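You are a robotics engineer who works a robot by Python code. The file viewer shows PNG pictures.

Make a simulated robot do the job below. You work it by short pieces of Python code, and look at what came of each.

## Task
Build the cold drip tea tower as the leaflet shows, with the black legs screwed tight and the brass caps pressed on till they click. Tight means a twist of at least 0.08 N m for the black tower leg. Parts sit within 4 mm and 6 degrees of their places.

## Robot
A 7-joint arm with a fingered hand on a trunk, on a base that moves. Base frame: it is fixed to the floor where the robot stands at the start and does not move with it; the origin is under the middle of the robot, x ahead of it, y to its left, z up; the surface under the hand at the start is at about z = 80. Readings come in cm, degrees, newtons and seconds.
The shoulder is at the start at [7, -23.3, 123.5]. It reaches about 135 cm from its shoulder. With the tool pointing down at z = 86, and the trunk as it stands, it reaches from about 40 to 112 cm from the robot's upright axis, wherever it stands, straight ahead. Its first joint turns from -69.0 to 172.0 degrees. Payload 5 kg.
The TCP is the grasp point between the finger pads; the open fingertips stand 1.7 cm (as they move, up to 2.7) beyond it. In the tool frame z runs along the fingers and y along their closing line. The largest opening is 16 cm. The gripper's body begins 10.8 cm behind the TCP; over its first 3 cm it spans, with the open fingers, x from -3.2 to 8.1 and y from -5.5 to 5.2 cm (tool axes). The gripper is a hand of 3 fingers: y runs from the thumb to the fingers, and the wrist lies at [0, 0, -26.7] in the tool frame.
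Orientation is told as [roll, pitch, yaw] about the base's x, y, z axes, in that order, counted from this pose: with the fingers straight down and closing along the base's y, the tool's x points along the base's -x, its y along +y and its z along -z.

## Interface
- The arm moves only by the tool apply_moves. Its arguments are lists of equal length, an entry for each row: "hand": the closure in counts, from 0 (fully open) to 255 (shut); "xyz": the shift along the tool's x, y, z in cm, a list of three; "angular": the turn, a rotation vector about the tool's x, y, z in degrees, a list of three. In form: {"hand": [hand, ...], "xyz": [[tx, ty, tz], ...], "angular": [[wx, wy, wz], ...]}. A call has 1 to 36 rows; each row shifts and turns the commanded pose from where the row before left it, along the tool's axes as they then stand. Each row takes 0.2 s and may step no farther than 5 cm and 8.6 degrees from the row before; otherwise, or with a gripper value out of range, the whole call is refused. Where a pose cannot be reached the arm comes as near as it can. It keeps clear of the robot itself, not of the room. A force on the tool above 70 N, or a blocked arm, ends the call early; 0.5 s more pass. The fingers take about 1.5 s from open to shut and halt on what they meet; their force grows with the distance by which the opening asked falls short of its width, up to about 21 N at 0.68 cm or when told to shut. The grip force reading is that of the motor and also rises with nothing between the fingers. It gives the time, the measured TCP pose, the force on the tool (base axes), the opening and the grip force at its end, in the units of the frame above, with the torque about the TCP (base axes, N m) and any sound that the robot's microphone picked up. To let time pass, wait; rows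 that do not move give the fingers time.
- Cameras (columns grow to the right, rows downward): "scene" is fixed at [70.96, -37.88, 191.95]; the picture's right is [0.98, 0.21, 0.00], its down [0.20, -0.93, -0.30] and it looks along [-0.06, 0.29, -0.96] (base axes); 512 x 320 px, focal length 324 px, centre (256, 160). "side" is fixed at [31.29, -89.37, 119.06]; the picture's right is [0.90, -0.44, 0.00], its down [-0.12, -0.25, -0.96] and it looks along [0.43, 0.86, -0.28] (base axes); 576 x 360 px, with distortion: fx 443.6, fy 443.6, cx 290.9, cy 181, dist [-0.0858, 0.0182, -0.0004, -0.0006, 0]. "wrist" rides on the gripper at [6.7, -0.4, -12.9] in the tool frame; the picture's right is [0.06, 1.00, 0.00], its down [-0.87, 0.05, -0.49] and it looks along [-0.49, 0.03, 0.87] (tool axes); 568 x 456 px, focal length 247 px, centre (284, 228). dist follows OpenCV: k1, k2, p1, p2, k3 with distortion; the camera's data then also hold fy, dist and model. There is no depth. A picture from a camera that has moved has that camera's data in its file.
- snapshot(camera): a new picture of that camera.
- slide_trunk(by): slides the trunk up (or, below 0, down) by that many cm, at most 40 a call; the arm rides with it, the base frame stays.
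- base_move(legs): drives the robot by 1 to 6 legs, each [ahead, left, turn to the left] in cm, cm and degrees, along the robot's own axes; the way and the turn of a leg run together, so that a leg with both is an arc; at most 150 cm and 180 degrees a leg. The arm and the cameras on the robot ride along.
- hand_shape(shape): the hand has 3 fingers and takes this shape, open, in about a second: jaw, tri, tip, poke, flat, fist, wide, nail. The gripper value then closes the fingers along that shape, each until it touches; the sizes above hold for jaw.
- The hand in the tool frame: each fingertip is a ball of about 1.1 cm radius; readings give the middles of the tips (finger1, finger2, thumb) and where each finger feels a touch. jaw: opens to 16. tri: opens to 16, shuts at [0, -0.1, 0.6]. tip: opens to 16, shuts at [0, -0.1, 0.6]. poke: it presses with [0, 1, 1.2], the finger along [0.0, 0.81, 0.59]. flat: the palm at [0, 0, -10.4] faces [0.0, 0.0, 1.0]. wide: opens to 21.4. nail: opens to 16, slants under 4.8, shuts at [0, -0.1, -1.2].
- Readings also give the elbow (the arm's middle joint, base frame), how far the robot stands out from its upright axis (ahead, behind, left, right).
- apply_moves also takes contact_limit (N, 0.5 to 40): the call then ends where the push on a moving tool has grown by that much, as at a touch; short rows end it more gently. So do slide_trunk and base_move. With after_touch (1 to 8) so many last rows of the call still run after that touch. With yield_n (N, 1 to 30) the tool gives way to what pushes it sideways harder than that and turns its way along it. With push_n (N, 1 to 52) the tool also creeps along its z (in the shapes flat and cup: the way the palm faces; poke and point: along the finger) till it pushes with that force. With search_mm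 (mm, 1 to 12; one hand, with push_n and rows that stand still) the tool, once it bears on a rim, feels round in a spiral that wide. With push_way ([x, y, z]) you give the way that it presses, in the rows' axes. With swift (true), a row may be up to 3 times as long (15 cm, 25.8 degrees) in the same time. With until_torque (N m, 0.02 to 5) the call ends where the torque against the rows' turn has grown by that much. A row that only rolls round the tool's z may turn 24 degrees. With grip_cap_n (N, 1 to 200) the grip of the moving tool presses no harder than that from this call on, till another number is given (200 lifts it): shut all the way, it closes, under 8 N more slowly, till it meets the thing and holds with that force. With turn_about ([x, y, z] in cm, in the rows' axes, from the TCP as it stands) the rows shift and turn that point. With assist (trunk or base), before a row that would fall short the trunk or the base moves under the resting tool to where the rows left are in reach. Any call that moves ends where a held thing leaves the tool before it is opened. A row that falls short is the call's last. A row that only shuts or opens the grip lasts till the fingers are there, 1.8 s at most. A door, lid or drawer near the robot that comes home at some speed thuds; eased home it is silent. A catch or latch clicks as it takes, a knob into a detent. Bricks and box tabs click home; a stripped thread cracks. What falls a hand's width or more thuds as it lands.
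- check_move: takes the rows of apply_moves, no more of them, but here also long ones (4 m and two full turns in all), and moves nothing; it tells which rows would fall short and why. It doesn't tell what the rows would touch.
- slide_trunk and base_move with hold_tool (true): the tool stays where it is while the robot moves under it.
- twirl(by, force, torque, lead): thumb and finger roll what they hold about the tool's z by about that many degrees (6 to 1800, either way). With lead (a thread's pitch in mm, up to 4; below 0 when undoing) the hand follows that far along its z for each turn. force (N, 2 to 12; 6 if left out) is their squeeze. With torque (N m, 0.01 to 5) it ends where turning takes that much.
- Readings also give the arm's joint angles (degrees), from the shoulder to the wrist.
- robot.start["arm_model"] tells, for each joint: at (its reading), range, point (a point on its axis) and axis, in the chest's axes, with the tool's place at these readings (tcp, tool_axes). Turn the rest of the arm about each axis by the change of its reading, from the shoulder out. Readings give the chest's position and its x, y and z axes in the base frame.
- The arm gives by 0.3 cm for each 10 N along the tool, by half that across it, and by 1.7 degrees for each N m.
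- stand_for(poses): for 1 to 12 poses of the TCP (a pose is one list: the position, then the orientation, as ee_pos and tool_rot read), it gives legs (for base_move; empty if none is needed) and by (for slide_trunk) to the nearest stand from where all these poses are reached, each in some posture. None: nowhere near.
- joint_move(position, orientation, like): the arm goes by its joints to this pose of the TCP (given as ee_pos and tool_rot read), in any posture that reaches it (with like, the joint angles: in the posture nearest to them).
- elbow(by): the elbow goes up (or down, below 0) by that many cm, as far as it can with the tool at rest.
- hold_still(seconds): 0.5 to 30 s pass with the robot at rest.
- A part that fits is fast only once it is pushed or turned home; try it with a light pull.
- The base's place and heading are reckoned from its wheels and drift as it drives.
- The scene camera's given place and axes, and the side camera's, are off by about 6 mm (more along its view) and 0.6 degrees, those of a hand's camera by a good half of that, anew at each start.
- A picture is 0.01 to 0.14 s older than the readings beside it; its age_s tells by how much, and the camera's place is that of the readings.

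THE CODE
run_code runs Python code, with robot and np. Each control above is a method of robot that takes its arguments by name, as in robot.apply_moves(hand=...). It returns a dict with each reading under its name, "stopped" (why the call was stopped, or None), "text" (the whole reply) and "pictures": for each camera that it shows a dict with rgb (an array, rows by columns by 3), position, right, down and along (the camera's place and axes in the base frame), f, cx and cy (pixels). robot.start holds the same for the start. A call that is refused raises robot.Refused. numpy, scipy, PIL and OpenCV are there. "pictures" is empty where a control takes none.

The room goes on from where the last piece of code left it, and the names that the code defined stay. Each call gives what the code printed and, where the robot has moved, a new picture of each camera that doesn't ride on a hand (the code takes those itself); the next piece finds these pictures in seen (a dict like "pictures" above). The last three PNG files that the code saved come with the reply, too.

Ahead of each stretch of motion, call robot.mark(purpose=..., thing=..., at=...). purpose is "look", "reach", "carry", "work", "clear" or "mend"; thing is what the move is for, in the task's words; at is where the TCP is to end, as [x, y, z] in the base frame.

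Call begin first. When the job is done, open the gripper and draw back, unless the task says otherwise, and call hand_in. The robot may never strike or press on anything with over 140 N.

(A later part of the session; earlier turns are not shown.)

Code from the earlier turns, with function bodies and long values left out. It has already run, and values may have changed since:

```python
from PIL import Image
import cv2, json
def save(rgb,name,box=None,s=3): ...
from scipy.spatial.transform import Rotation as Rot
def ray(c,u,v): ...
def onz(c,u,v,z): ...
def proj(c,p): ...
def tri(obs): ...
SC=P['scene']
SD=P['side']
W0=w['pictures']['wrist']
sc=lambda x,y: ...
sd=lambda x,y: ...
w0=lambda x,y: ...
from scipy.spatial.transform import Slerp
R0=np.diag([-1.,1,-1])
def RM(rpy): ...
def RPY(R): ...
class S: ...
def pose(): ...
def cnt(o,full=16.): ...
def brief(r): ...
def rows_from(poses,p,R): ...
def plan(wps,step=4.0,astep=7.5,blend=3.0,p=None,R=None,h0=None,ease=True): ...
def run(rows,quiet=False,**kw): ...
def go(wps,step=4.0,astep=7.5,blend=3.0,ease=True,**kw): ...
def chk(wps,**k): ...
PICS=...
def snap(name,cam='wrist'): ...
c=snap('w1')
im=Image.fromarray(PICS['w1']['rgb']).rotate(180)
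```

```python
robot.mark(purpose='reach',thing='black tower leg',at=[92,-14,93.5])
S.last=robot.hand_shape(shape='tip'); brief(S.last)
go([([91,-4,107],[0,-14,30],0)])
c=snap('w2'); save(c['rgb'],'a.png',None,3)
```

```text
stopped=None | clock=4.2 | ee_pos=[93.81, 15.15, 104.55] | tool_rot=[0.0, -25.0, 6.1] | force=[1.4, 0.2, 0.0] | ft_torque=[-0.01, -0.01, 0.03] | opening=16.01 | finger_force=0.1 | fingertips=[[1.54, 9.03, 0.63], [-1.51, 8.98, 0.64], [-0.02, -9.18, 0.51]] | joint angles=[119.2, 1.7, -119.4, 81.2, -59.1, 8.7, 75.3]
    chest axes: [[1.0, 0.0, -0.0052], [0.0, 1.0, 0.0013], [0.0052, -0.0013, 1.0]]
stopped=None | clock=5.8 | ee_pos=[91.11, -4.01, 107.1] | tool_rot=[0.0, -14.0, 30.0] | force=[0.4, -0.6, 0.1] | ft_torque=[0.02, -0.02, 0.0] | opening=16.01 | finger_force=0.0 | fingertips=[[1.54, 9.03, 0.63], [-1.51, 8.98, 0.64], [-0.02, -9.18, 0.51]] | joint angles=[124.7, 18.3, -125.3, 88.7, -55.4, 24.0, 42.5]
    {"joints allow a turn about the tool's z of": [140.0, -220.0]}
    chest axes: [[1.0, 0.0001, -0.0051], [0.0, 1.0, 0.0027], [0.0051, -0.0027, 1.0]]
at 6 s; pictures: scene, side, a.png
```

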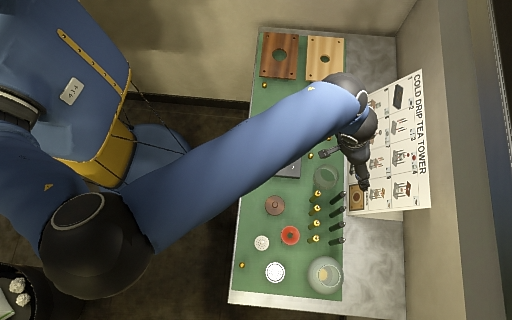

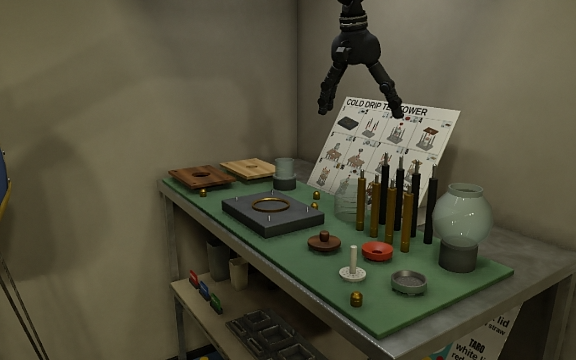

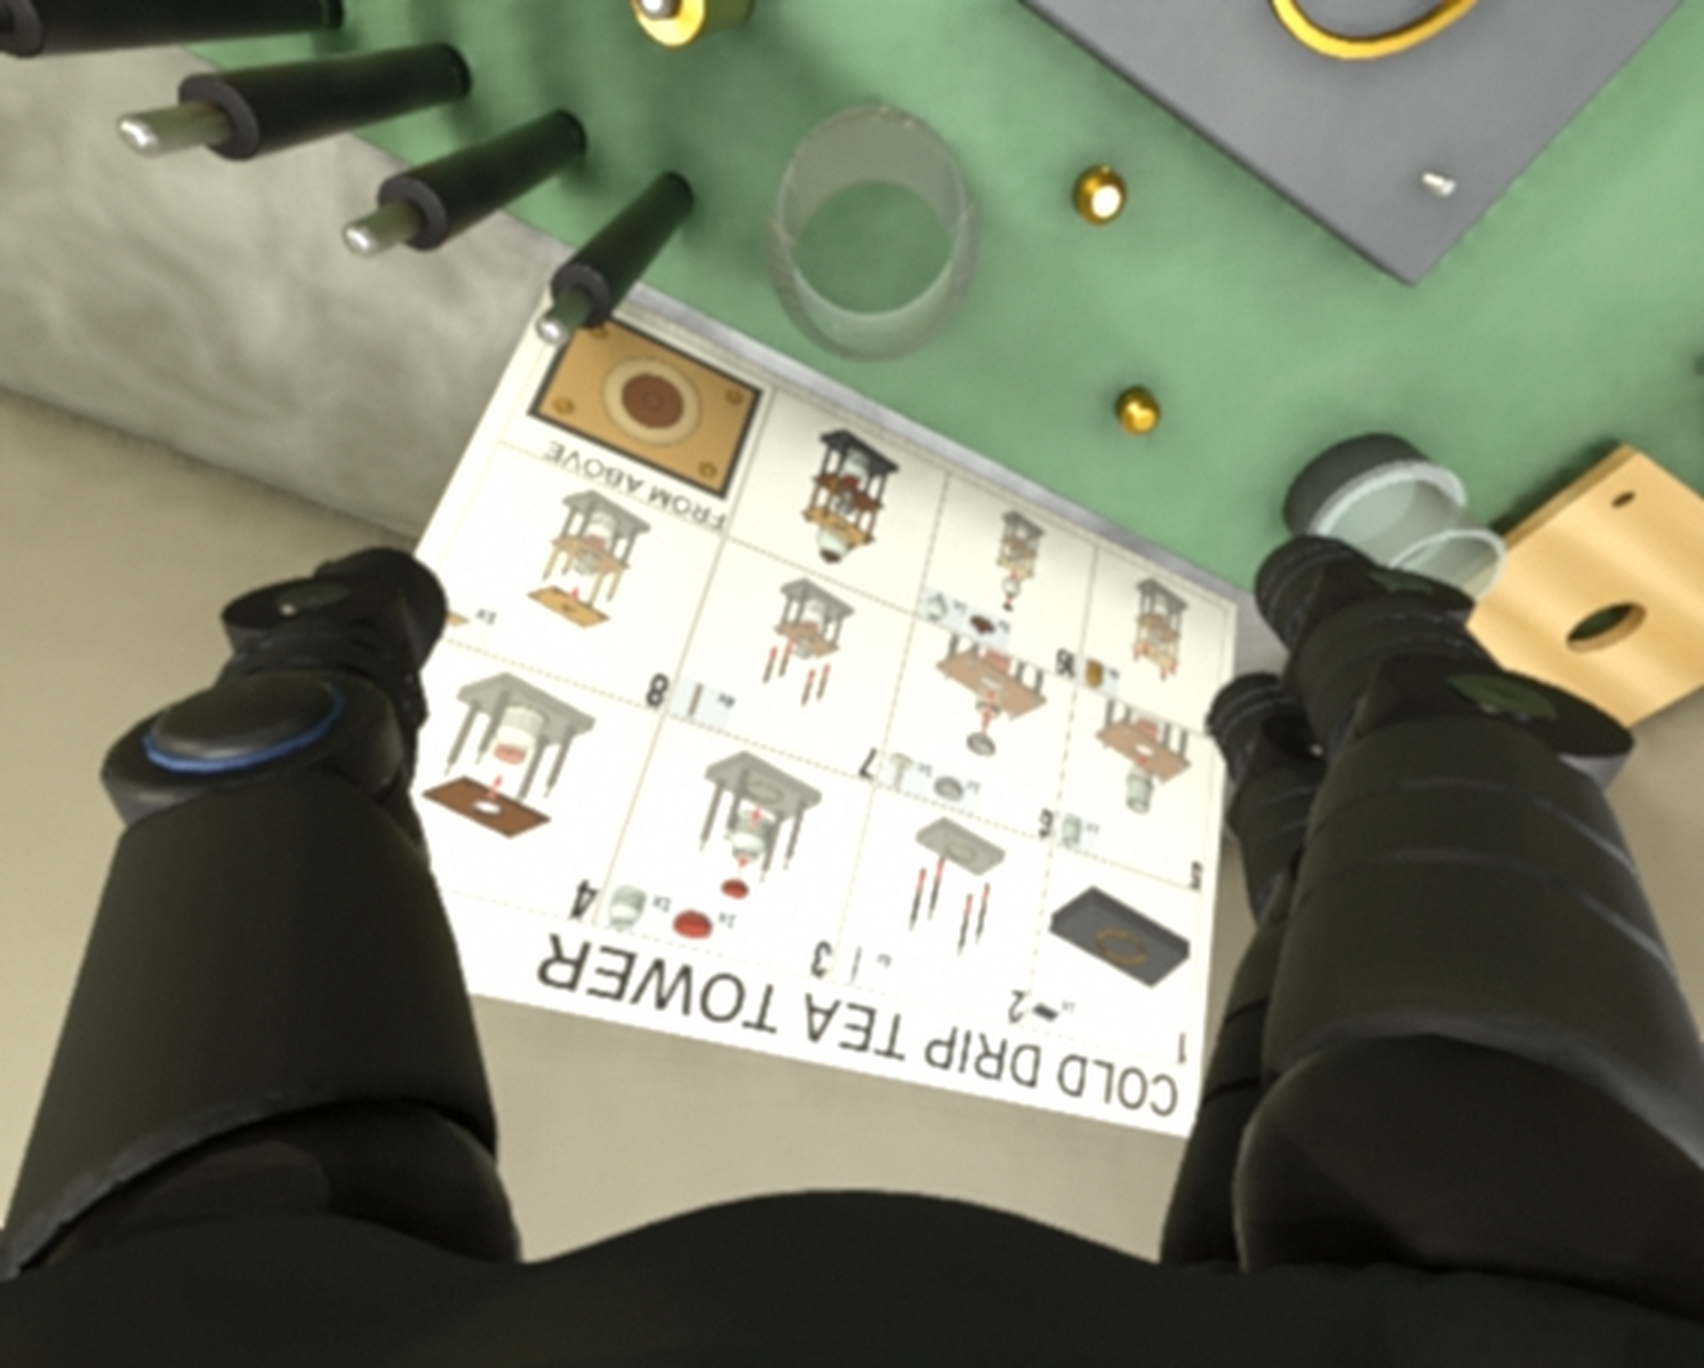

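```python
go([([92,-14.2,103],[0,0,96],cnt(5.5))])
c=snap('w3'); save(c['rgb'],'a.png',None,3)
print(S.last['text'])
```

```text
stopped=None | clock=8.2 | ee_pos=[92.02, -14.34, 103.08] | tool_rot=[-0.2, 0.0, 96.0] | force=[-0.3, 0.9, 0.4] | ft_torque=[0.0, 0.0, -0.02] | opening=5.73 | finger_force=3.0 | fingertips=[[1.5, 3.88, 0.54], [-1.52, 3.86, 0.59], [0.02, -4.1, 0.51]] | joint angles=[120.5, 17.5, -128.8, 77.7, -67.9, 33.7, -39.1]
    {"joints allow a turn about the tool's z of": [210.0, -140.0]}
    chest axes: [[1.0, 0.0001, -0.0053], [-0.0001, 1.0, 0.0029], [0.0053, -0.0029, 1.0]]
clock: 8.2
ee_pos: [92.02, -14.34, 103.08]
tool_rot: [-0.2, 0.0, 96.0]
force: [-0.3, 0.9, 0.4]
ft_torque: [0.0, 0.0, -0.02]
opening: 5.73
finger_force: 3.0
shape: tip
fingertips: [[1.5, 3.88, 0.54], [-1.52, 3.86, 0.59], [0.02, -4.1, 0.51]]
joint angles: [120.5, 17.5, -128.8, 77.7, -67.9, 33.7, -39.1]
elbow: [55.25, -37.39, 148.94]
joints allow a turn about the tool's z of: [210.0, -140.0]
trunk travel left (down, up): [-62.5, 31.5]
robot x, y, heading: [0.06, 0.09, -0.0]
stands out: [100.8, 28.0, 28.0, 48.0]
chest position: [0.7, -0.32, 123.44]
chest axes: [[1.0, 0.0001, -0.0053], [-0.0001, 1.0, 0.0029], [0.0053, -0.0029, 1.0]]
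at 8 s; pictures: scene, side, a.png
```

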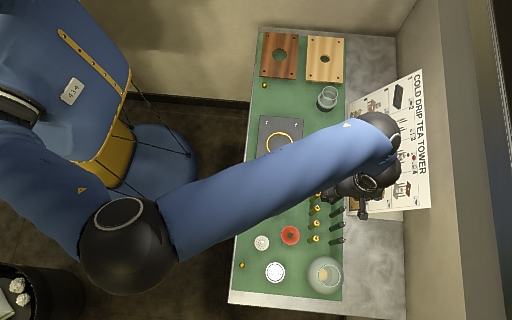

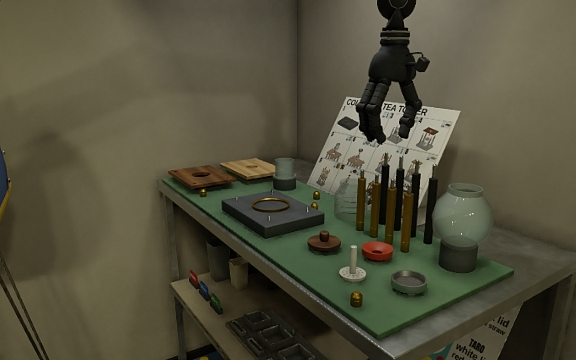

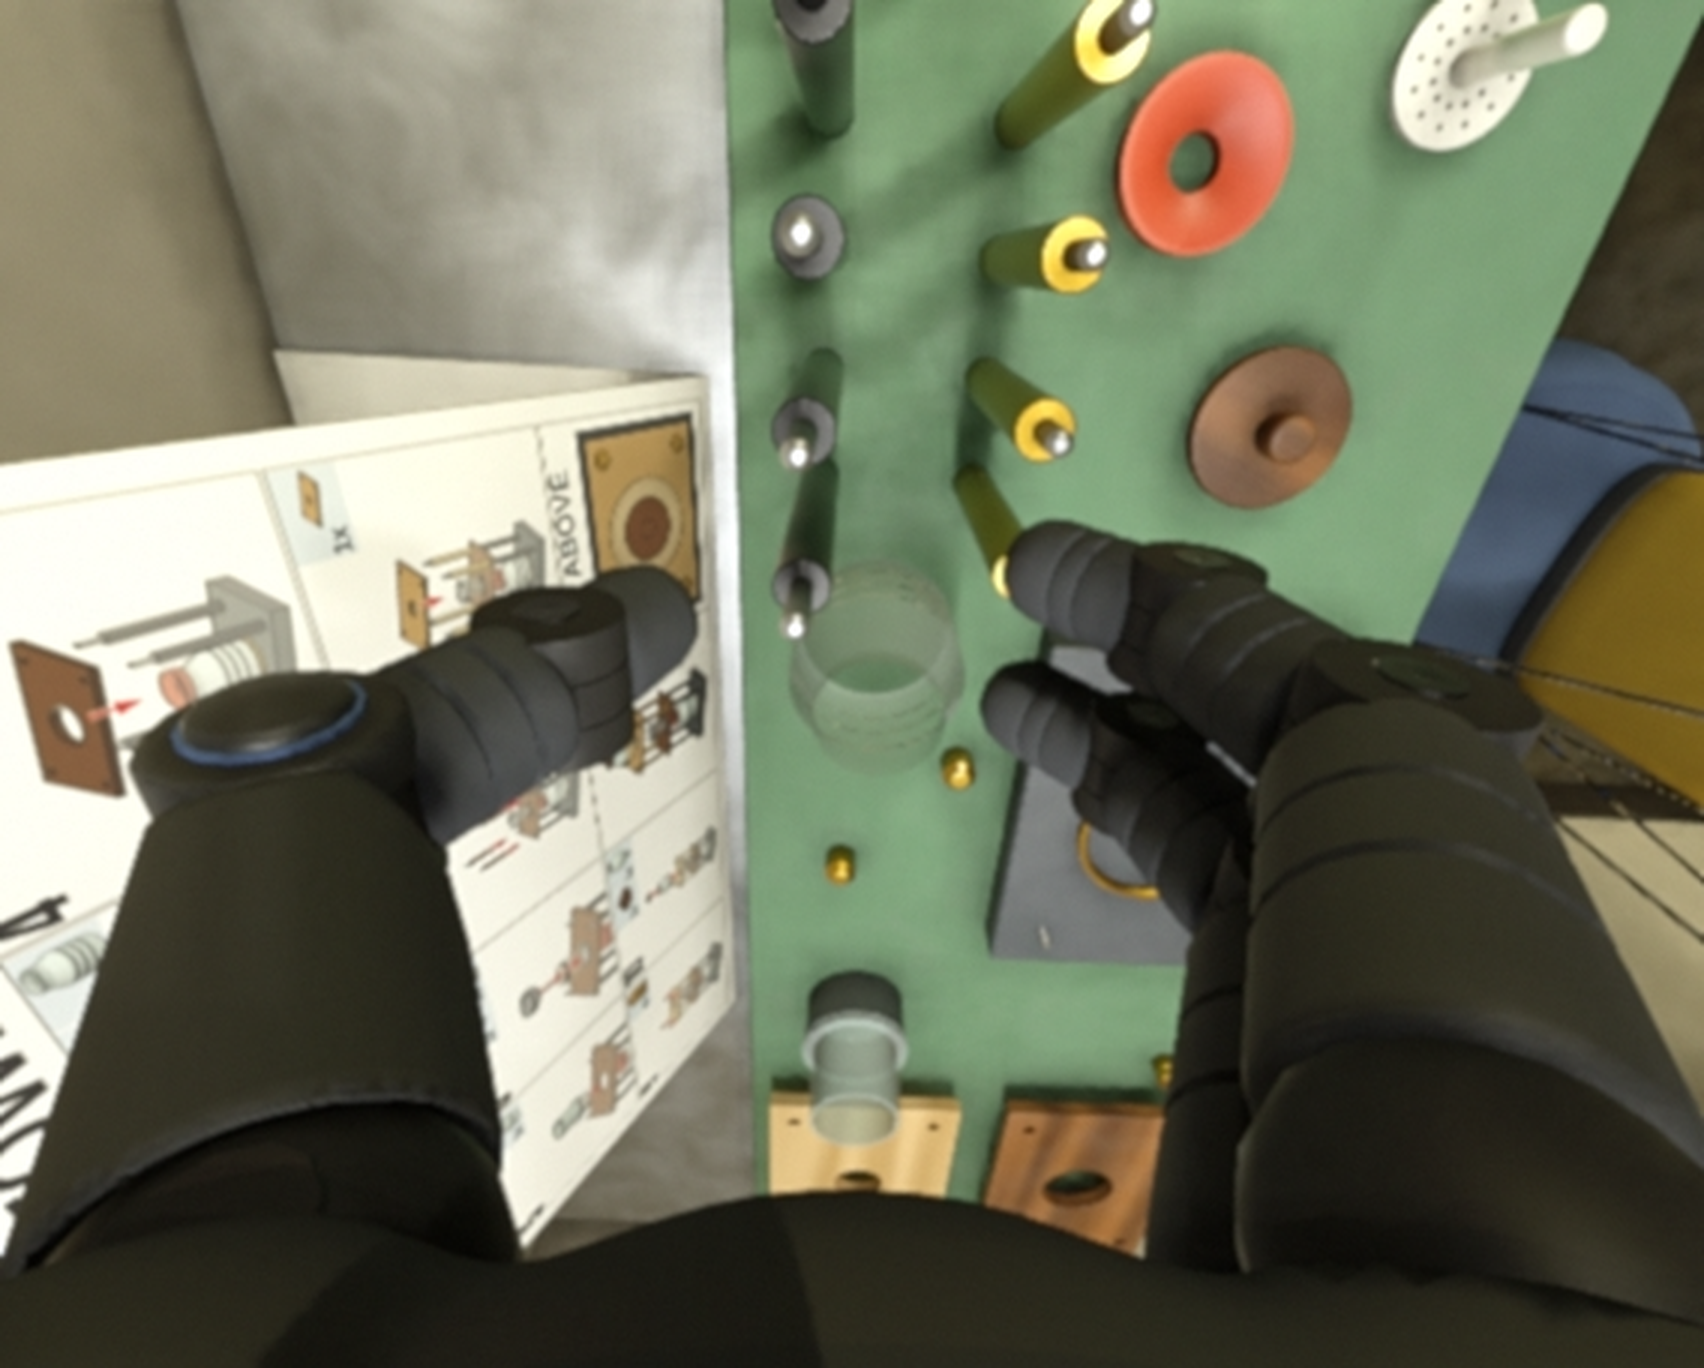

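```python
from scipy.optimize import least_squares
PICS['scene0']=dict(SC); PICS['side0']=dict(SD)
def kind(n): return 'scene' if n.startswith('scene') else 'side' if n.startswith('side') else 'wrist'
CAL={'wrist':np.zeros(6),'scene':np.zeros(6),'side':np.zeros(6)}
def cam(n,cal=None):
    c=PICS[n]; d=(cal or CAL)[kind(n)]
    M=np.array([c['right'],c['down'],c['along']],float).T
    U,_,Vt=np.linalg.svd(M); M=U@Vt
    M2=M@Rot.from_rotvec(np.radians(d[3:6])).as_matrix()
    o=dict(c); o['position']=np.array(c['position'])+M@d[:3]; o['right'],o['down'],o['along']=M2.T
    return o
# leaflet corners
man={
'leaf_tl':[('scene0',220+806/4,20+195/4),('side0',150+786/4,80+66/4),('w1',568-567/3,456-384/3),('w2',1192/3,1137/3)],
'leaf_bl':[('scene0',220+512/4,20+338/4),('side0',150+628/4,80+412/4),('w0',526/2,544/2),('w1',568-563/3,456-1160/3),('w2',1237/3,604/3),('w3',736/3,1000/3)],
'leaf_br':[('w1',568-1637/3,456-1229/3),('w2',552/3,284/3),('w3',708/3,378/3)],
}
L={k:tri([(cam(n),u,v) for n,u,v in o]) for k,o in man.items()}; print(L)
A_=L['leaf_tl'][0];B_=L['leaf_bl'][0];C_=L['leaf_br'][0]
ex=(C_-B_);ey=(B_-A_); print(np.linalg.norm(ex),np.linalg.norm(ey),ex@ey)
def warp(c,O,ex,ey,w_,h_):
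    gx,gy=np.meshgrid((np.arange(w_)+.5)/w_,(np.arange(h_)+.5)/h_)
    X=O+gx[...,None]*ex+gy[...,None]*ey
    uv=proj(c,X.reshape(-1,3)).reshape(h_,w_,2).astype(np.float32)-0.5
    return cv2.remap(c['rgb'],uv[...,0],uv[...,1],cv2.INTER_CUBIC)
ims={n:warp(cam(n),A_,ex,ey,630,450) for n in ['w0','w1','w2','w3','scene0','side0']}
v=list(ims.values()); Image.fromarray(np.vstack([np.hstack(v[:3]),np.hstack(v[3:])])).save('a.png')
```

```text
{'leaf_tl': (array([108.23,  27.33, 106.5 ]), [0.59, 0.12, 0.39, 0.23]), 'leaf_bl': (array([93.57, 25.76, 80.72]), [0.96, 0.22, 0.39, 0.19, 0.19, 0.23]), 'leaf_br': (array([ 98.83, -15.52,  80.67]), [0.41, 0.47, 0.07])}
41.61317132577051 29.69031028786714 -10.991694744851442
at 8 s; pictures: a.png
```

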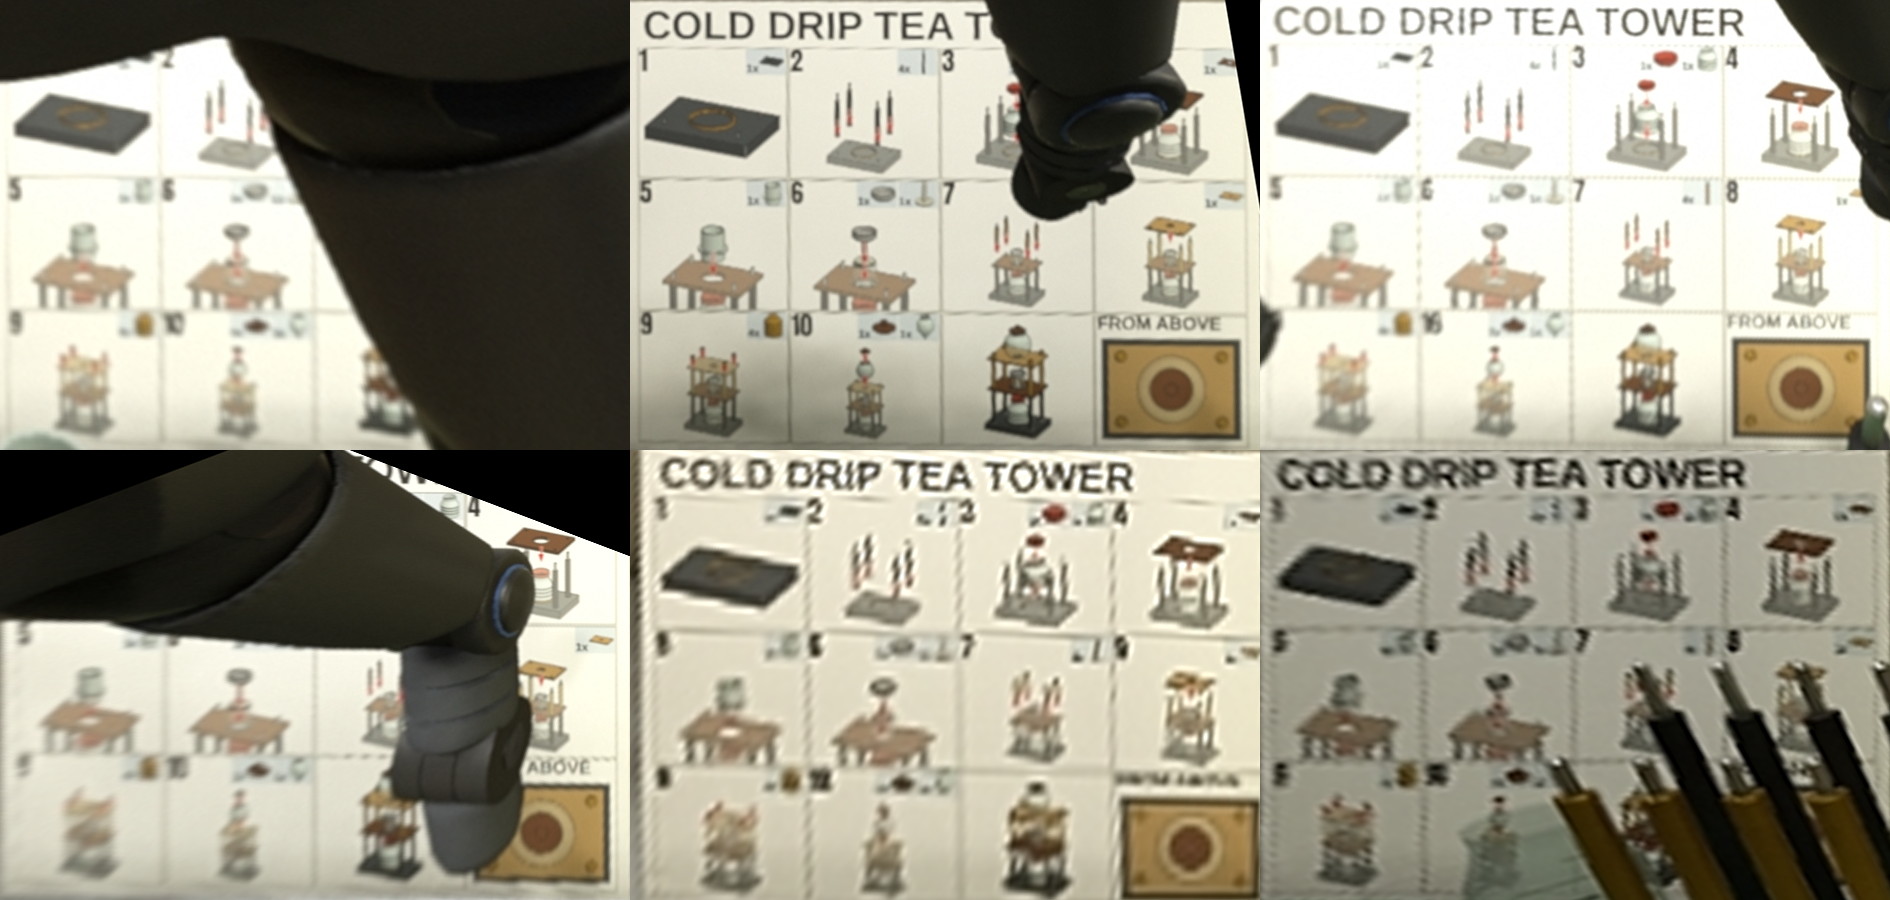

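```python
g={n:cv2.GaussianBlur(cv2.cvtColor(im,cv2.COLOR_RGB2GRAY).astype(np.float32),(0,0),1.5) for n,im in ims.items()}
feat=[(50,22,38,20),(150,22,40,20),(290,22,40,20),(440,22,40,20),(82,122,72,36),(235,125,42,50),(388,125,45,50),(540,125,42,50),(82,262,55,42),(235,262,55,42),(388,262,36,48),(540,262,36,48),(82,390,36,48),(235,392,30,48),(388,385,38,56),(540,388,40,38),(405,58,18,14),(255,326,16,12),(140,326,14,14)]
OBS={}
for i,(x,y,a,b) in enumerate(feat):
    T=g['w2'][y-b:y+b,x-a:x+a]; o=[]
    for n in g:
        m=28; G=cv2.copyMakeBorder(g[n],m,m,m,m,cv2.BORDER_REPLICATE)
        r=cv2.matchTemplate(G[y-b:y+b+2*m,x-a:x+a+2*m],T,cv2.TM_CCOEFF_NORMED)
        j,k=np.unravel_index(r.argmax(),r.shape)
        if r.max()>0.86 and 0<j<2*m and 0<k<2*m:
            dx=(r[j,k-1]-r[j,k+1])/(2*(r[j,k-1]-2*r[j,k]+r[j,k+1]));dy=(r[j-1,k]-r[j+1,k])/(2*(r[j-1,k]-2*r[j,k]+r[j+1,k]))
            X=A_+ex*(x+k-m+dx)/630+ey*(y+j-m+dy)/450
            o.append((n,*proj(cam(n),X)))
    if len(o)>=3: OBS[f'L{i}']=o
    print(i,[a[0] for a in o])
from PIL import ImageDraw
def sheet(items,name,half=12,s=10,cols=7,gain=None):
    """items: (label,picname,u,v): crops centred on u,v with a cross hair and ticks each 2 px"""
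    n=len(items);W=2*half*s;out=Image.new('RGB',(cols*W,((n+cols-1)//cols)*W))
    for i,(lab,pn,u,v) in enumerate(items):
        M=np.array([[1/s,0,u-half+0.5/s-0.5],[0,1/s,v-half+0.5/s-0.5]])
        t=cv2.warpAffine(PICS[pn]['rgb'],M,(W,W),flags=cv2.INTER_CUBIC|cv2.WARP_INVERSE_MAP)
        if gain or kind(pn)=='side': t=(255*(t/255.)**(gain or 0.7)).astype(np.uint8)
        im=Image.fromarray(t);d=ImageDraw.Draw(im);c_=W//2
        for k in range(-half+2,half,2):
            d.point([(c_+k*s,c_),(c_+k*s+1,c_),(c_+k*s,c_+1),(c_,c_+k*s),(c_+1,c_+k*s),(c_,c_+k*s+1)],fill=(255,0,0))
        d.line([c_-3,c_,c_+3,c_],fill=(255,0,255));d.line([c_,c_-3,c_,c_+3],fill=(255,0,255))
        d.rectangle([0,0,W-1,11],fill=(0,0,0));d.text((2,0),f'{lab} {pn} {u:.1f},{v:.1f}',fill=(255,255,0))
        out.paste(im,((i%cols)*W,(i//cols)*W))
    out.save(name)
s0=lambda x,y:('scene0',220+x/4,20+y/4)
d0=lambda x,y:('side0',150+x/4,80+y/4)
q=lambda n,x,y,s=3:(n,x/s,y/s)
man.update({
'b1sh':[q('w2',581,291),q('w3',801,587)],
'b2sh':[q('w2',412,211),q('w3',804,430)],
'b3sh':[q('w2',217,117),q('w3',808,236)],
'cap2':[s0(436,469),d0(666,461),q('w0',380,506,2),q('w2',1137,409),q('w3',840,863)],
'cap3':[s0(363,542),q('w0',292,459,2),q('w2',1100,195),q('w3',958,768)],
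'cap1':[s0(178,259),d0(212,449),q('w0',538,243,2)],
'lh1':[s0(362,221),q('w0',602,437,2),q('w2',1623,499),q('w3',934,1127)],
'lh2':[s0(472,231),q('w0',604,525,2),q('w1',1704-211,1368-1257),q('w3',794,1122)],
'dh2':[s0(286,215),q('w0',600,364,2),q('w3',1029,1130)],
'dh1':[s0(177,204),q('w0',597,235,2),d0(178,413)],
'basec_pp':[s0(334,395),q('w0',408,429,2),q('w2',1411,286),q('w3',993,957)],
'fun':[s0(281,861),q('w3',1206,153),d0(909,668)],
'knob':[s0(219,738),q('w3',1290,438),d0(698,608)],
'stem':[s0(168,890),q('w3',1585,28),d0(815,665)],
})
sheet([(k,*o) for k,v in man.items() for o in v],'a.png',half=10,s=10,cols=9)
```

```text
0 ['w1', 'w2', 'w3', 'scene0', 'side0']
1 ['w1', 'w2', 'scene0', 'side0']
2 ['w1', 'w2', 'scene0', 'side0']
3 ['w2', 'scene0', 'side0']
4 ['w0', 'w1', 'w2', 'scene0', 'side0']
5 ['w1', 'w2', 'scene0', 'side0']
6 ['w2', 'scene0', 'side0']
7 ['w2']
8 ['w0', 'w1', 'w2', 'w3', 'scene0', 'side0']
9 ['w0', 'w1', 'w2', 'w3', 'scene0', 'side0']
10 ['w1', 'w2', 'scene0']
11 ['w1', 'w2', 'scene0']
12 ['w0', 'w1', 'w2', 'w3', 'scene0', 'side0']
13 ['w0', 'w1', 'w2', 'w3', 'scene0']
14 ['w1', 'w2', 'scene0']
15 ['w1', 'w2', 'scene0']
16 ['w2', 'scene0', 'side0']
17 ['w0', 'w1', 'w2', 'w3', 'scene0', 'side0']
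18 ['w0', 'w1', 'w2', 'w3', 'scene0', 'side0']
at 8 s; pictures: a.png
```

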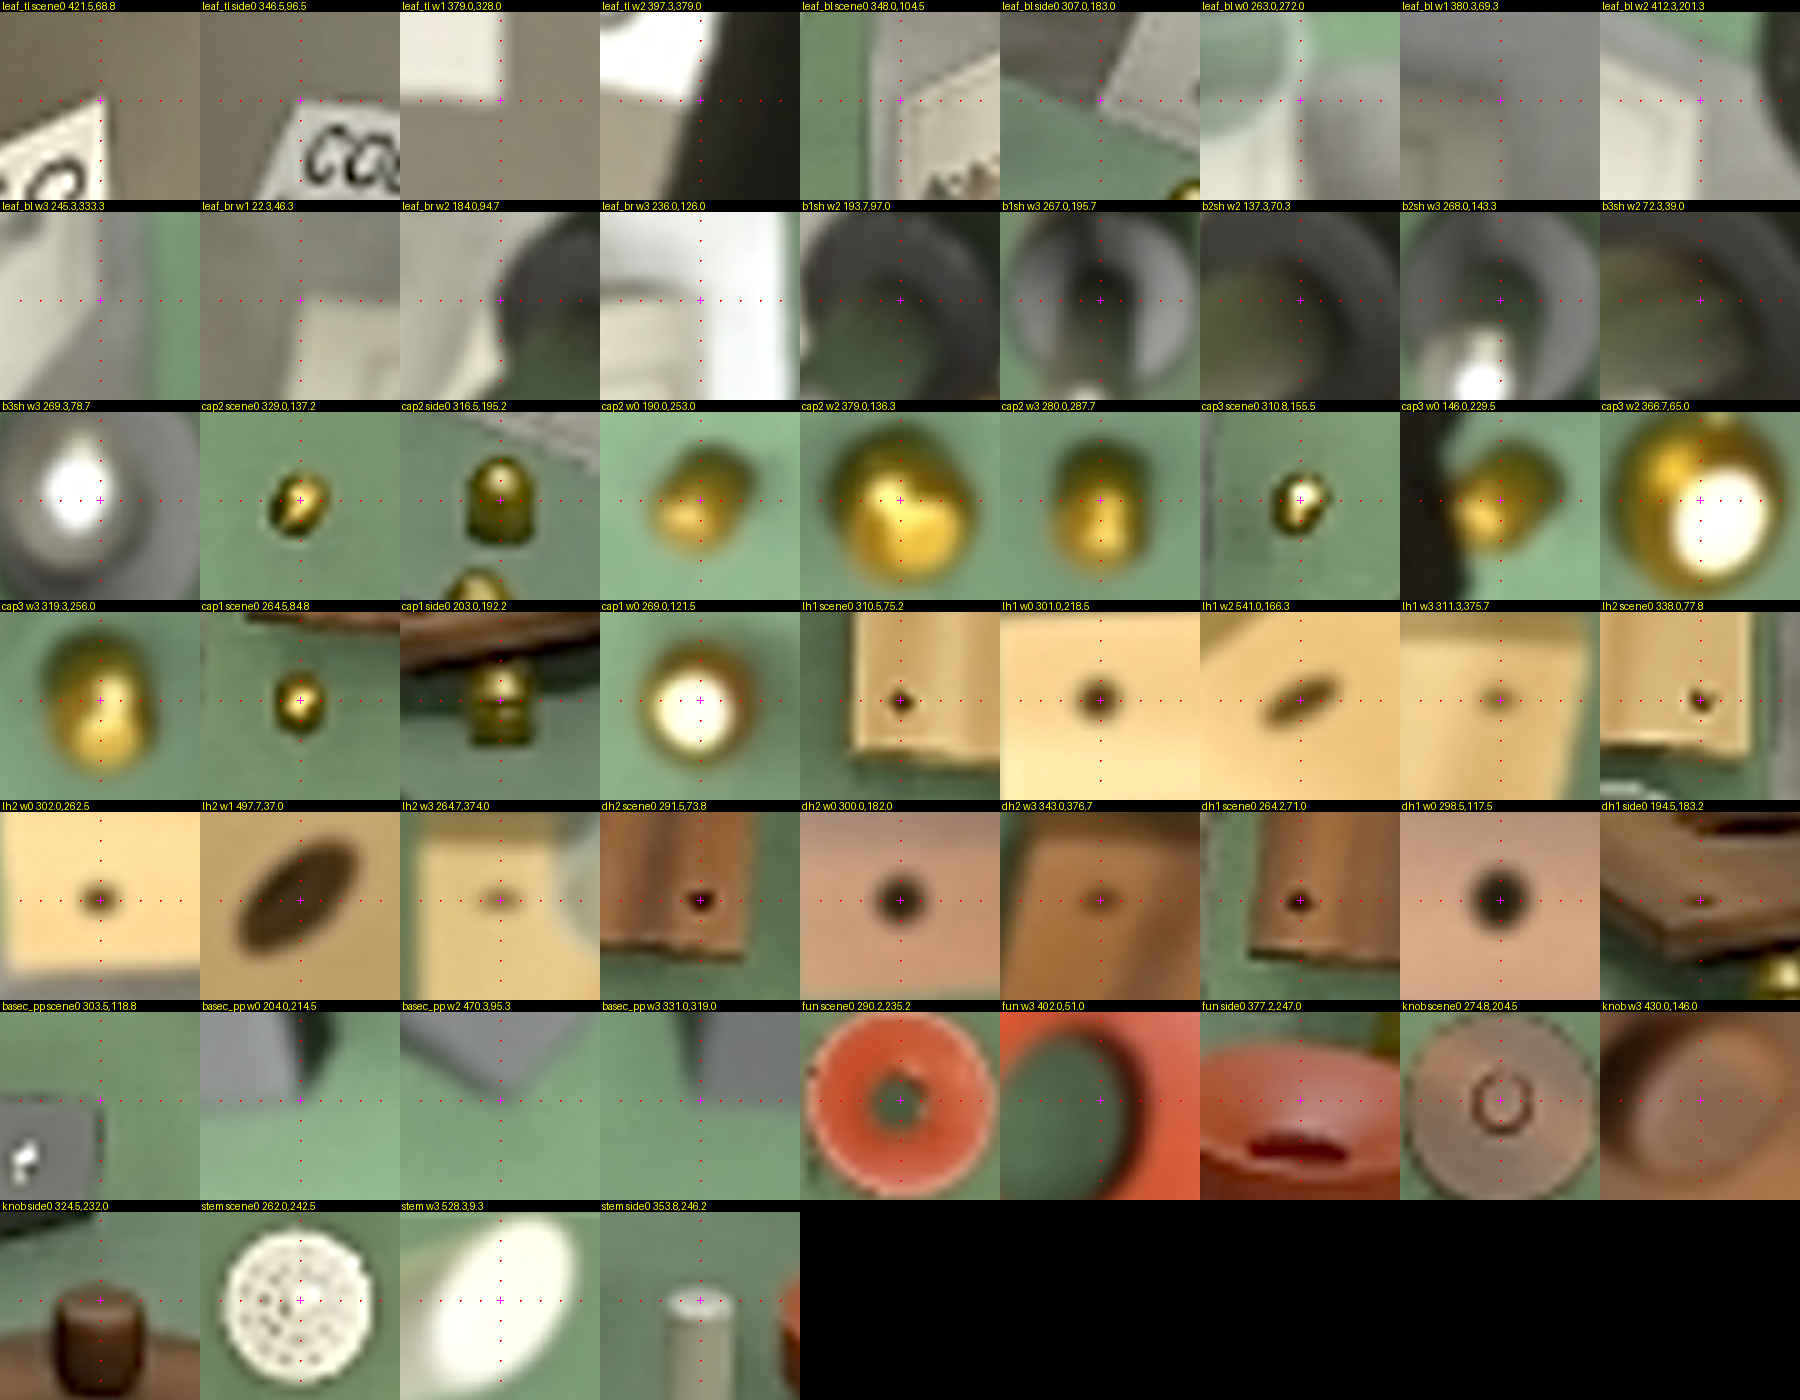

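```python
man['leaf_tl']=[o for o in man['leaf_tl'] if o[0]!='w2']
man['leaf_br']=[o for o in man['leaf_br'] if o[0]!='w2']
man['stem']=[o for o in man['stem'] if o[0]!='scene0']
del OBS['L0']
OBS.update(man)
PT={}
def BA(sig=0.4,verbose=True,pn=(0.03,0.04)):
    global CAL
    keys=list(OBS); names=sorted({o[0] for k in keys for o in OBS[k]}); wn=[n for n in names if kind(n)=='wrist']
    X0=np.array([tri([(cam(n),u,v) for n,u,v in OBS[k]])[0] for k in keys])
    x0=np.r_[CAL['wrist'],CAL['scene'],CAL['side'],np.zeros(6*len(wn)),X0.ravel()]
    by={n:[(i,u,v) for i,k in enumerate(keys) for m,u,v in OBS[k] if m==n] for n in names}
    by={n:(np.array([a[0] for a in v]),np.array([a[1:] for a in v])) for n,v in by.items()}
    def f(x):
        cal={'wrist':x[:6],'scene':x[6:12],'side':x[12:18]}; e=x[18:18+6*len(wn)].reshape(-1,6); X=x[18+6*len(wn):].reshape(-1,3); r=[]
        for n in names:
            cl=cal if n not in wn else {'wrist':cal['wrist']+e[wn.index(n)]}
            r.append(((np.atleast_2d(proj(cam(n,cl),X[by[n][0]]))-by[n][1])/sig).ravel())
        r+= [x[:3]/.35,x[3:6]/.35,x[6:9]/.8,x[9:12]/.6,x[12:15]/.8,x[15:18]/.6,(e[:,:3]/pn[0]).ravel(),(e[:,3:]/pn[1]).ravel()]
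        return np.concatenate(r)
    s=least_squares(f,x0,loss='soft_l1',f_scale=1.5)
    x=s.x; CAL={'wrist':x[:6],'scene':x[6:12],'side':x[12:18]}
    sd_=np.sqrt(np.diag(np.linalg.inv(s.jac.T@s.jac)))
    X=x[18+6*len(wn):].reshape(-1,3); SX=sd_[18+6*len(wn):].reshape(-1,3)
    for i,k in enumerate(keys): PT[k]=X[i]
    if verbose:
        print(CAL); print('sd',sd_[:18]); print('pic dev',dict(zip(wn,x[18:18+6*len(wn)].reshape(-1,6))))
        for i,k in enumerate(keys):
            if k[0]!='L': print(k,X[i],SX[i],[round(float(np.linalg.norm(proj(cam(n),X[i])-[u,v])),1) for n,u,v in OBS[k]])
        print('rms',np.sqrt(np.mean(f(x)[:-18-6*len(wn)]**2))*sig)
BA()
def tipsw(n):
    c=PICS[n]; R=RM(c['rot']); return c['ee']+np.array(c['tips'])@R.T
def overlay(n,name,circles=(),balls=(),points=(),box=None,s=3,gain=None,lines=()):
    """circles: (centre,r) horizontal; balls: (centre,r)"""
    c=cam(n); rgb=c['rgb']
    if gain: rgb=(255*(rgb/255.)**gain).astype(np.uint8)
    im=Image.fromarray(rgb); box=box or (0,0,im.width,im.height); im=im.crop(box); im=im.resize((int(im.width*s),int(im.height*s)),Image.BICUBIC); d=ImageDraw.Draw(im)
    T=lambda X:(np.atleast_2d(proj(c,X))-box[:2])*s
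    t=np.linspace(0,2*np.pi,48,endpoint=False)
    for ce,r in circles:
        for u,v in T(np.array(ce)+r*np.c_[np.cos(t),np.sin(t),0*t]): d.rectangle([u-.5,v-.5,u+.5,v+.5],fill=(255,0,255))
    for ce,r in balls:
        a=np.array(ce)-c['position'];D=np.linalg.norm(a);a/=D;b=np.cross(a,[0.3,0.5,0.1]);b/=np.linalg.norm(b);e=np.cross(a,b)
        rr=r/np.sqrt(1-(r/D)**2)
        for u,v in T(np.array(ce)+rr*(np.outer(np.cos(t),b)+np.outer(np.sin(t),e))): d.rectangle([u-.5,v-.5,u+.5,v+.5],fill=(0,255,255))
    for p in points:
        u,v=T(p)[0]; d.line([u-4,v,u+4,v],fill=(255,0,0)); d.line([u,v-4,u,v+4],fill=(255,0,0))
    for a,b in lines:
        for u,v in T(np.linspace(a,b,30)): d.rectangle([u-.5,v-.5,u+.5,v+.5],fill=(255,255,0))
    if name: im.save(name)
    return im
overlay('w3','a.png',circles=[(PT[k],.8) for k in ('b1sh','b2sh','b3sh')],balls=[(t,1.1) for t in tipsw('w3')],box=(170,50,400,270),s=6,gain=.7)
```

```text
{'wrist': array([ 0.26,  0.5 , -0.02,  0.28, -0.1 , -0.14]), 'scene': array([ 0.53, -0.94,  1.15,  0.15,  0.21, -0.51]), 'side': array([-0.29, -0.24,  0.12,  0.01,  0.06, -0.18])}
sd [0.08 0.17 0.13 0.09 0.09 0.1  0.47 0.41 0.27 0.19 0.23 0.14 0.31 0.46 0.3  0.19 0.15 0.18]
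pic dev {'w0': array([ 0.01, -0.  ,  0.01,  0.01,  0.01, -0.  ]), 'w1': array([ 0.01,  0.02, -0.05, -0.01,  0.01, -0.02]), 'w2': array([-0.02, -0.01,  0.04,  0.02, -0.  , -0.03]), 'w3': array([ 0.01, -0.  , -0.01, -0.01, -0.03,  0.06])}
leaf_tl [108.37  28.07 106.71] [0.15 0.11 0.23] [0.3, 0.3, 0.7]
leaf_bl [93.62 26.21 80.91] [0.08 0.1  0.28] [0.0, 0.7, 0.7, 0.4, 0.5, 0.9]
leaf_br [ 98.52 -15.28  81.  ] [0.07 0.1  0.29] [0.3, 0.1]
b1sh [ 92.9  -12.06  95.36] [0.07 0.07 0.28] [0.8, 0.8]
b2sh [ 93.48 -16.55  95.36] [0.06 0.09 0.28] [0.4, 0.2]
b3sh [ 94.   -21.01  95.48] [0.07 0.11 0.29] [0.3, 0.1]
cap2 [88.32 10.71 82.32] [0.07 0.08 0.27] [0.5, 0.2, 0.2, 0.5, 0.5]
cap3 [83.    2.54 82.41] [0.08 0.08 0.27] [0.3, 0.3, 0.6, 0.5]
cap1 [61.21 26.76 82.35] [0.12 0.1  0.31] [0.2, 0.1, 0.1]
lh1 [77.62 33.48 84.13] [0.1  0.1  0.27] [0.2, 0.2, 0.3, 0.5]
lh2 [87.96 34.72 84.16] [0.08 0.1  0.27] [0.4, 0.2, 0.6, 0.4]
dh2 [70.48 32.62 84.12] [0.11 0.1  0.27] [0.3, 0.1, 0.2]
dh1 [60.15 31.44 83.92] [0.12 0.1  0.32] [0.3, 0.2, 0.2]
basec_pp [78.06 15.15 84.04] [0.09 0.09 0.26] [0.3, 0.3, 0.6, 1.0]
fun [ 80.97 -26.2   83.58] [0.1  0.13 0.27] [0.3, 0.4, 0.3]
knob [ 74.18 -17.54  84.69] [0.11 0.12 0.27] [0.4, 0.4, 0.3]
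stem [ 72.37 -30.37  87.19] [0.14 0.15 0.27] [0.2, 0.4]
rms 0.1813117799261642
at 8 s; pictures: a.png
```

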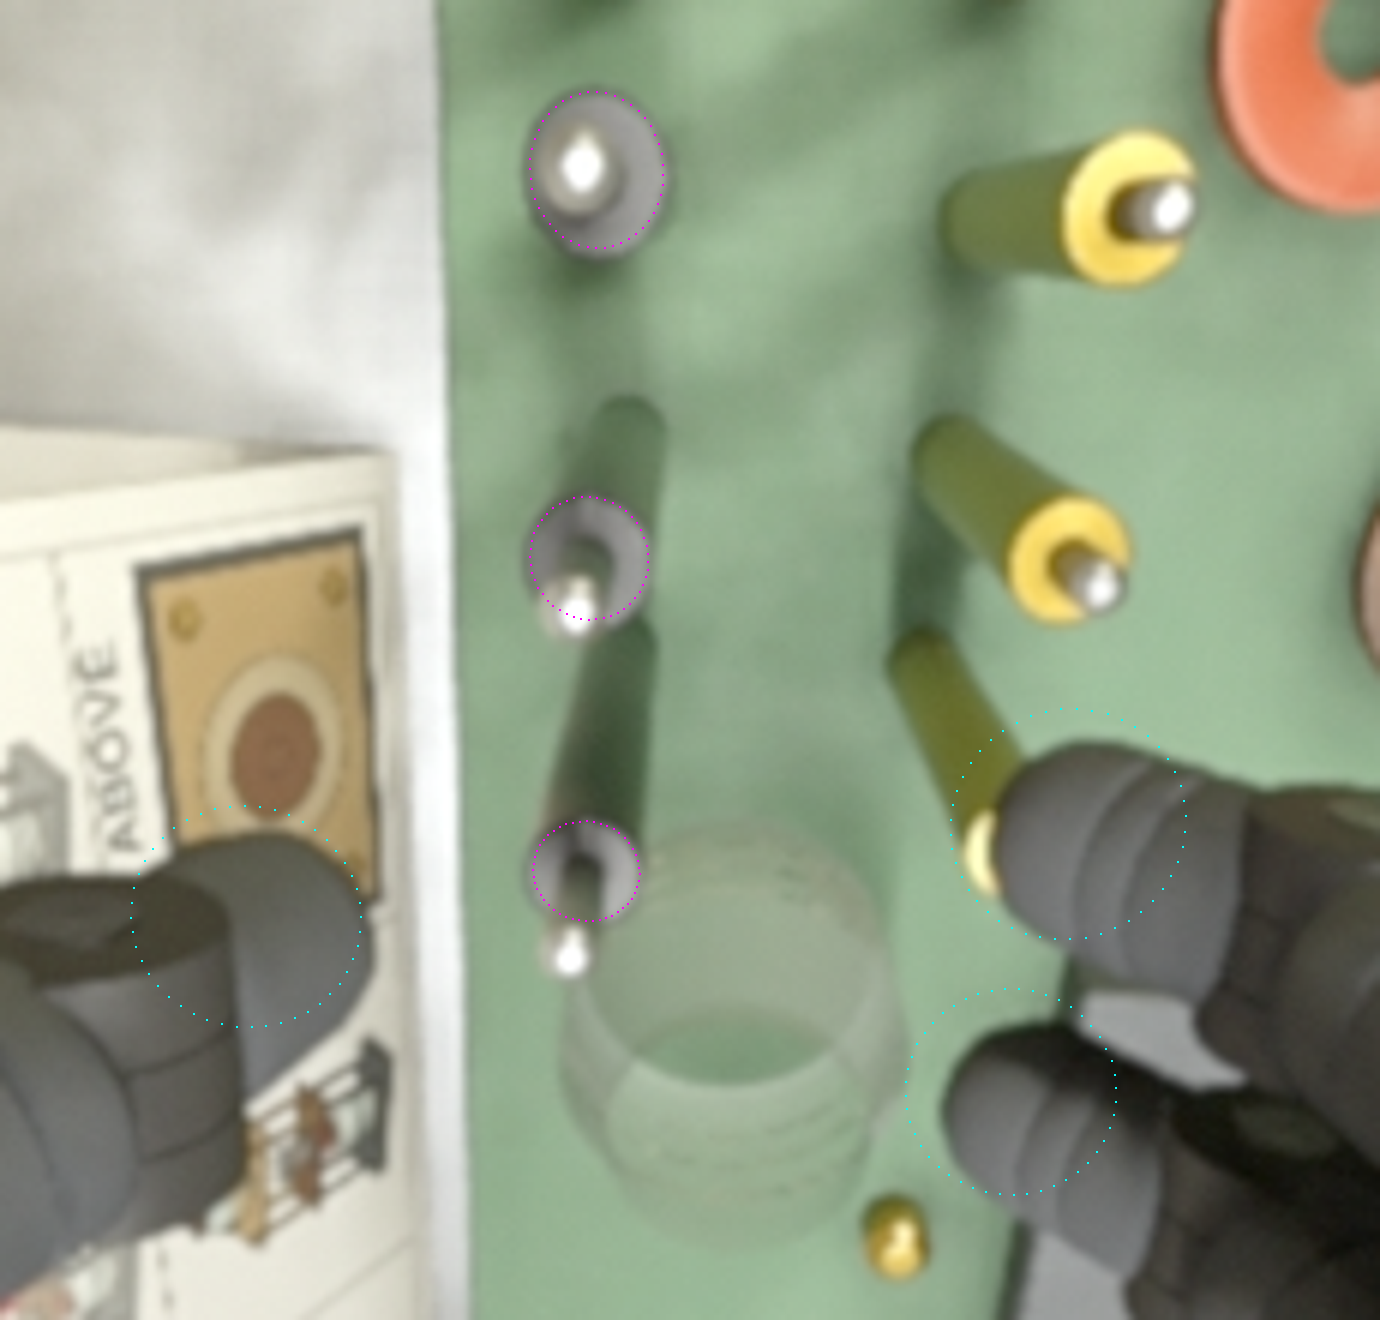

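```python
snap('side3','side')
im1=overlay('side3',None,circles=[(PT[k],.85) for k in ('b1sh','b2sh','b3sh')],balls=[(t,1.1) for t in tipsw('side3')],box=(345,100,445,200),s=9,gain=.55)
im1.save('a.png')
overlay('w0','b.png',balls=[(t,1.1) for t in tipsw('w0')],box=(60,160,500,290),s=4,gain=.5)
```

```text
at 8 s; pictures: a.png, b.png
```

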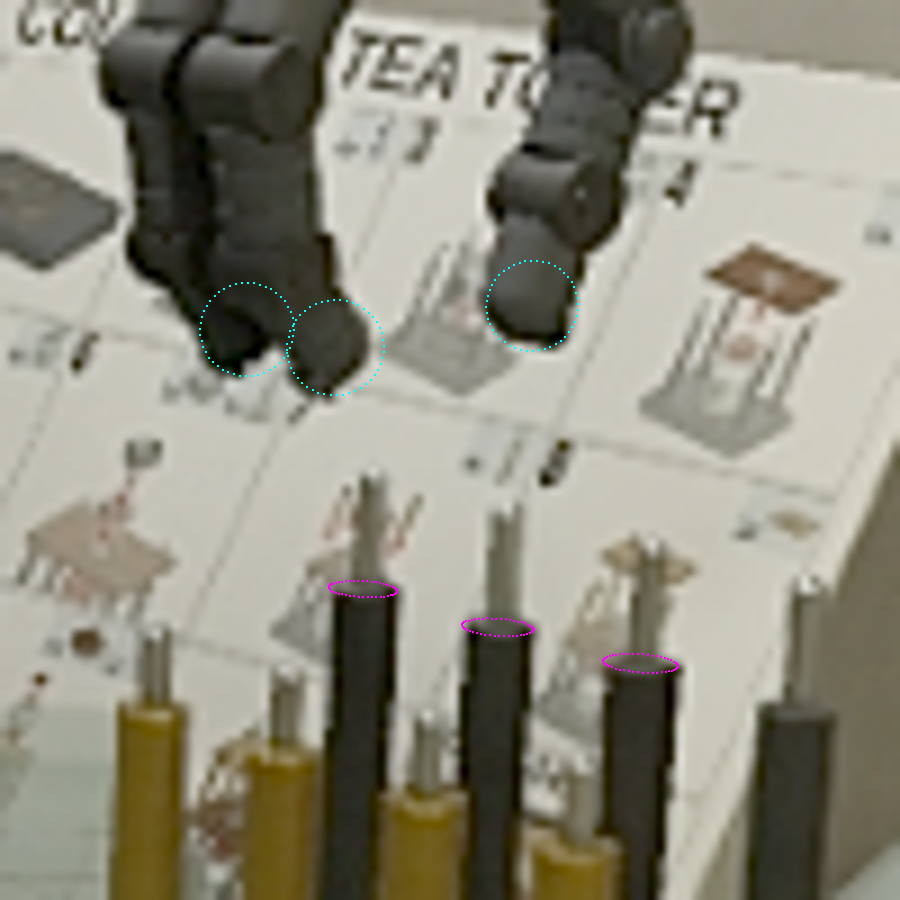

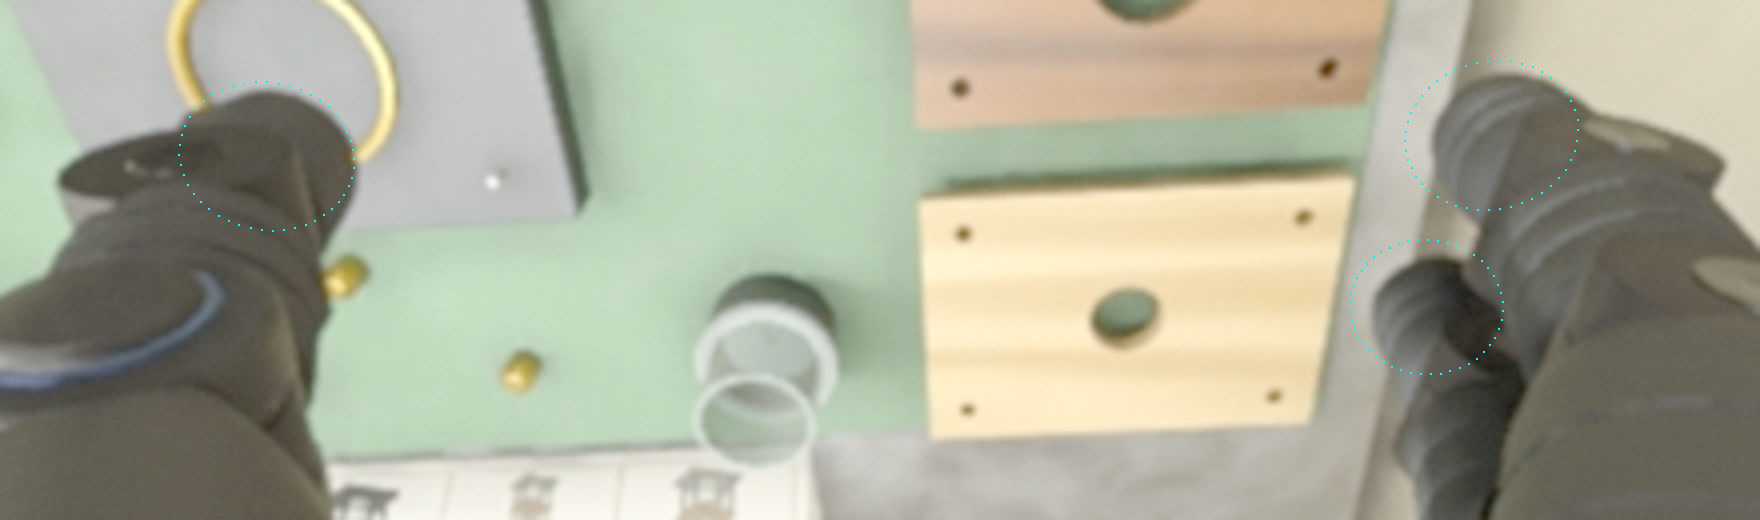

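```python
robot.mark(purpose='reach',thing='black tower leg',at=[93.2,-12.03,94.2])
go([([93.2,-12.03,99.5],[0,0,96],cnt(4.5)),([93.2,-12.03,94.2],None,cnt(3.4))],step=2.5,blend=2)
c=snap('w4')
overlay('w4','a.png',circles=[(PT[k],.85) for k in ('b1sh','b2sh','b3sh')]+[(np.r_[PT['b1sh'][:2],81.3],.85)],balls=[(t,1.1) for t in tipsw('w4')],box=(170,20,400,300),s=5,gain=.7)
```

```text
stopped=None | clock=9.8 | ee_pos=[93.18, -12.03, 94.19] | tool_rot=[0.1, -0.2, 95.9] | force=[-0.7, 0.3, -0.5] | ft_torque=[0.02, 0.01, -0.01] | opening=3.27 | finger_force=0.0 | fingertips=[[1.51, 2.72, 0.65], [-1.52, 2.73, 0.7], [0.08, -2.82, 0.49]] | joint angles=[113.3, 16.0, -127.4, 75.4, -65.6, 28.9, -37.6]
    {"joints allow a turn about the tool's z of": [210.0, -140.0]}
    chest axes: [[1.0, 0.0001, -0.0055], [-0.0001, 1.0, 0.0028], [0.0055, -0.0028, 1.0]]
at 10 s; pictures: scene, side, a.png
```

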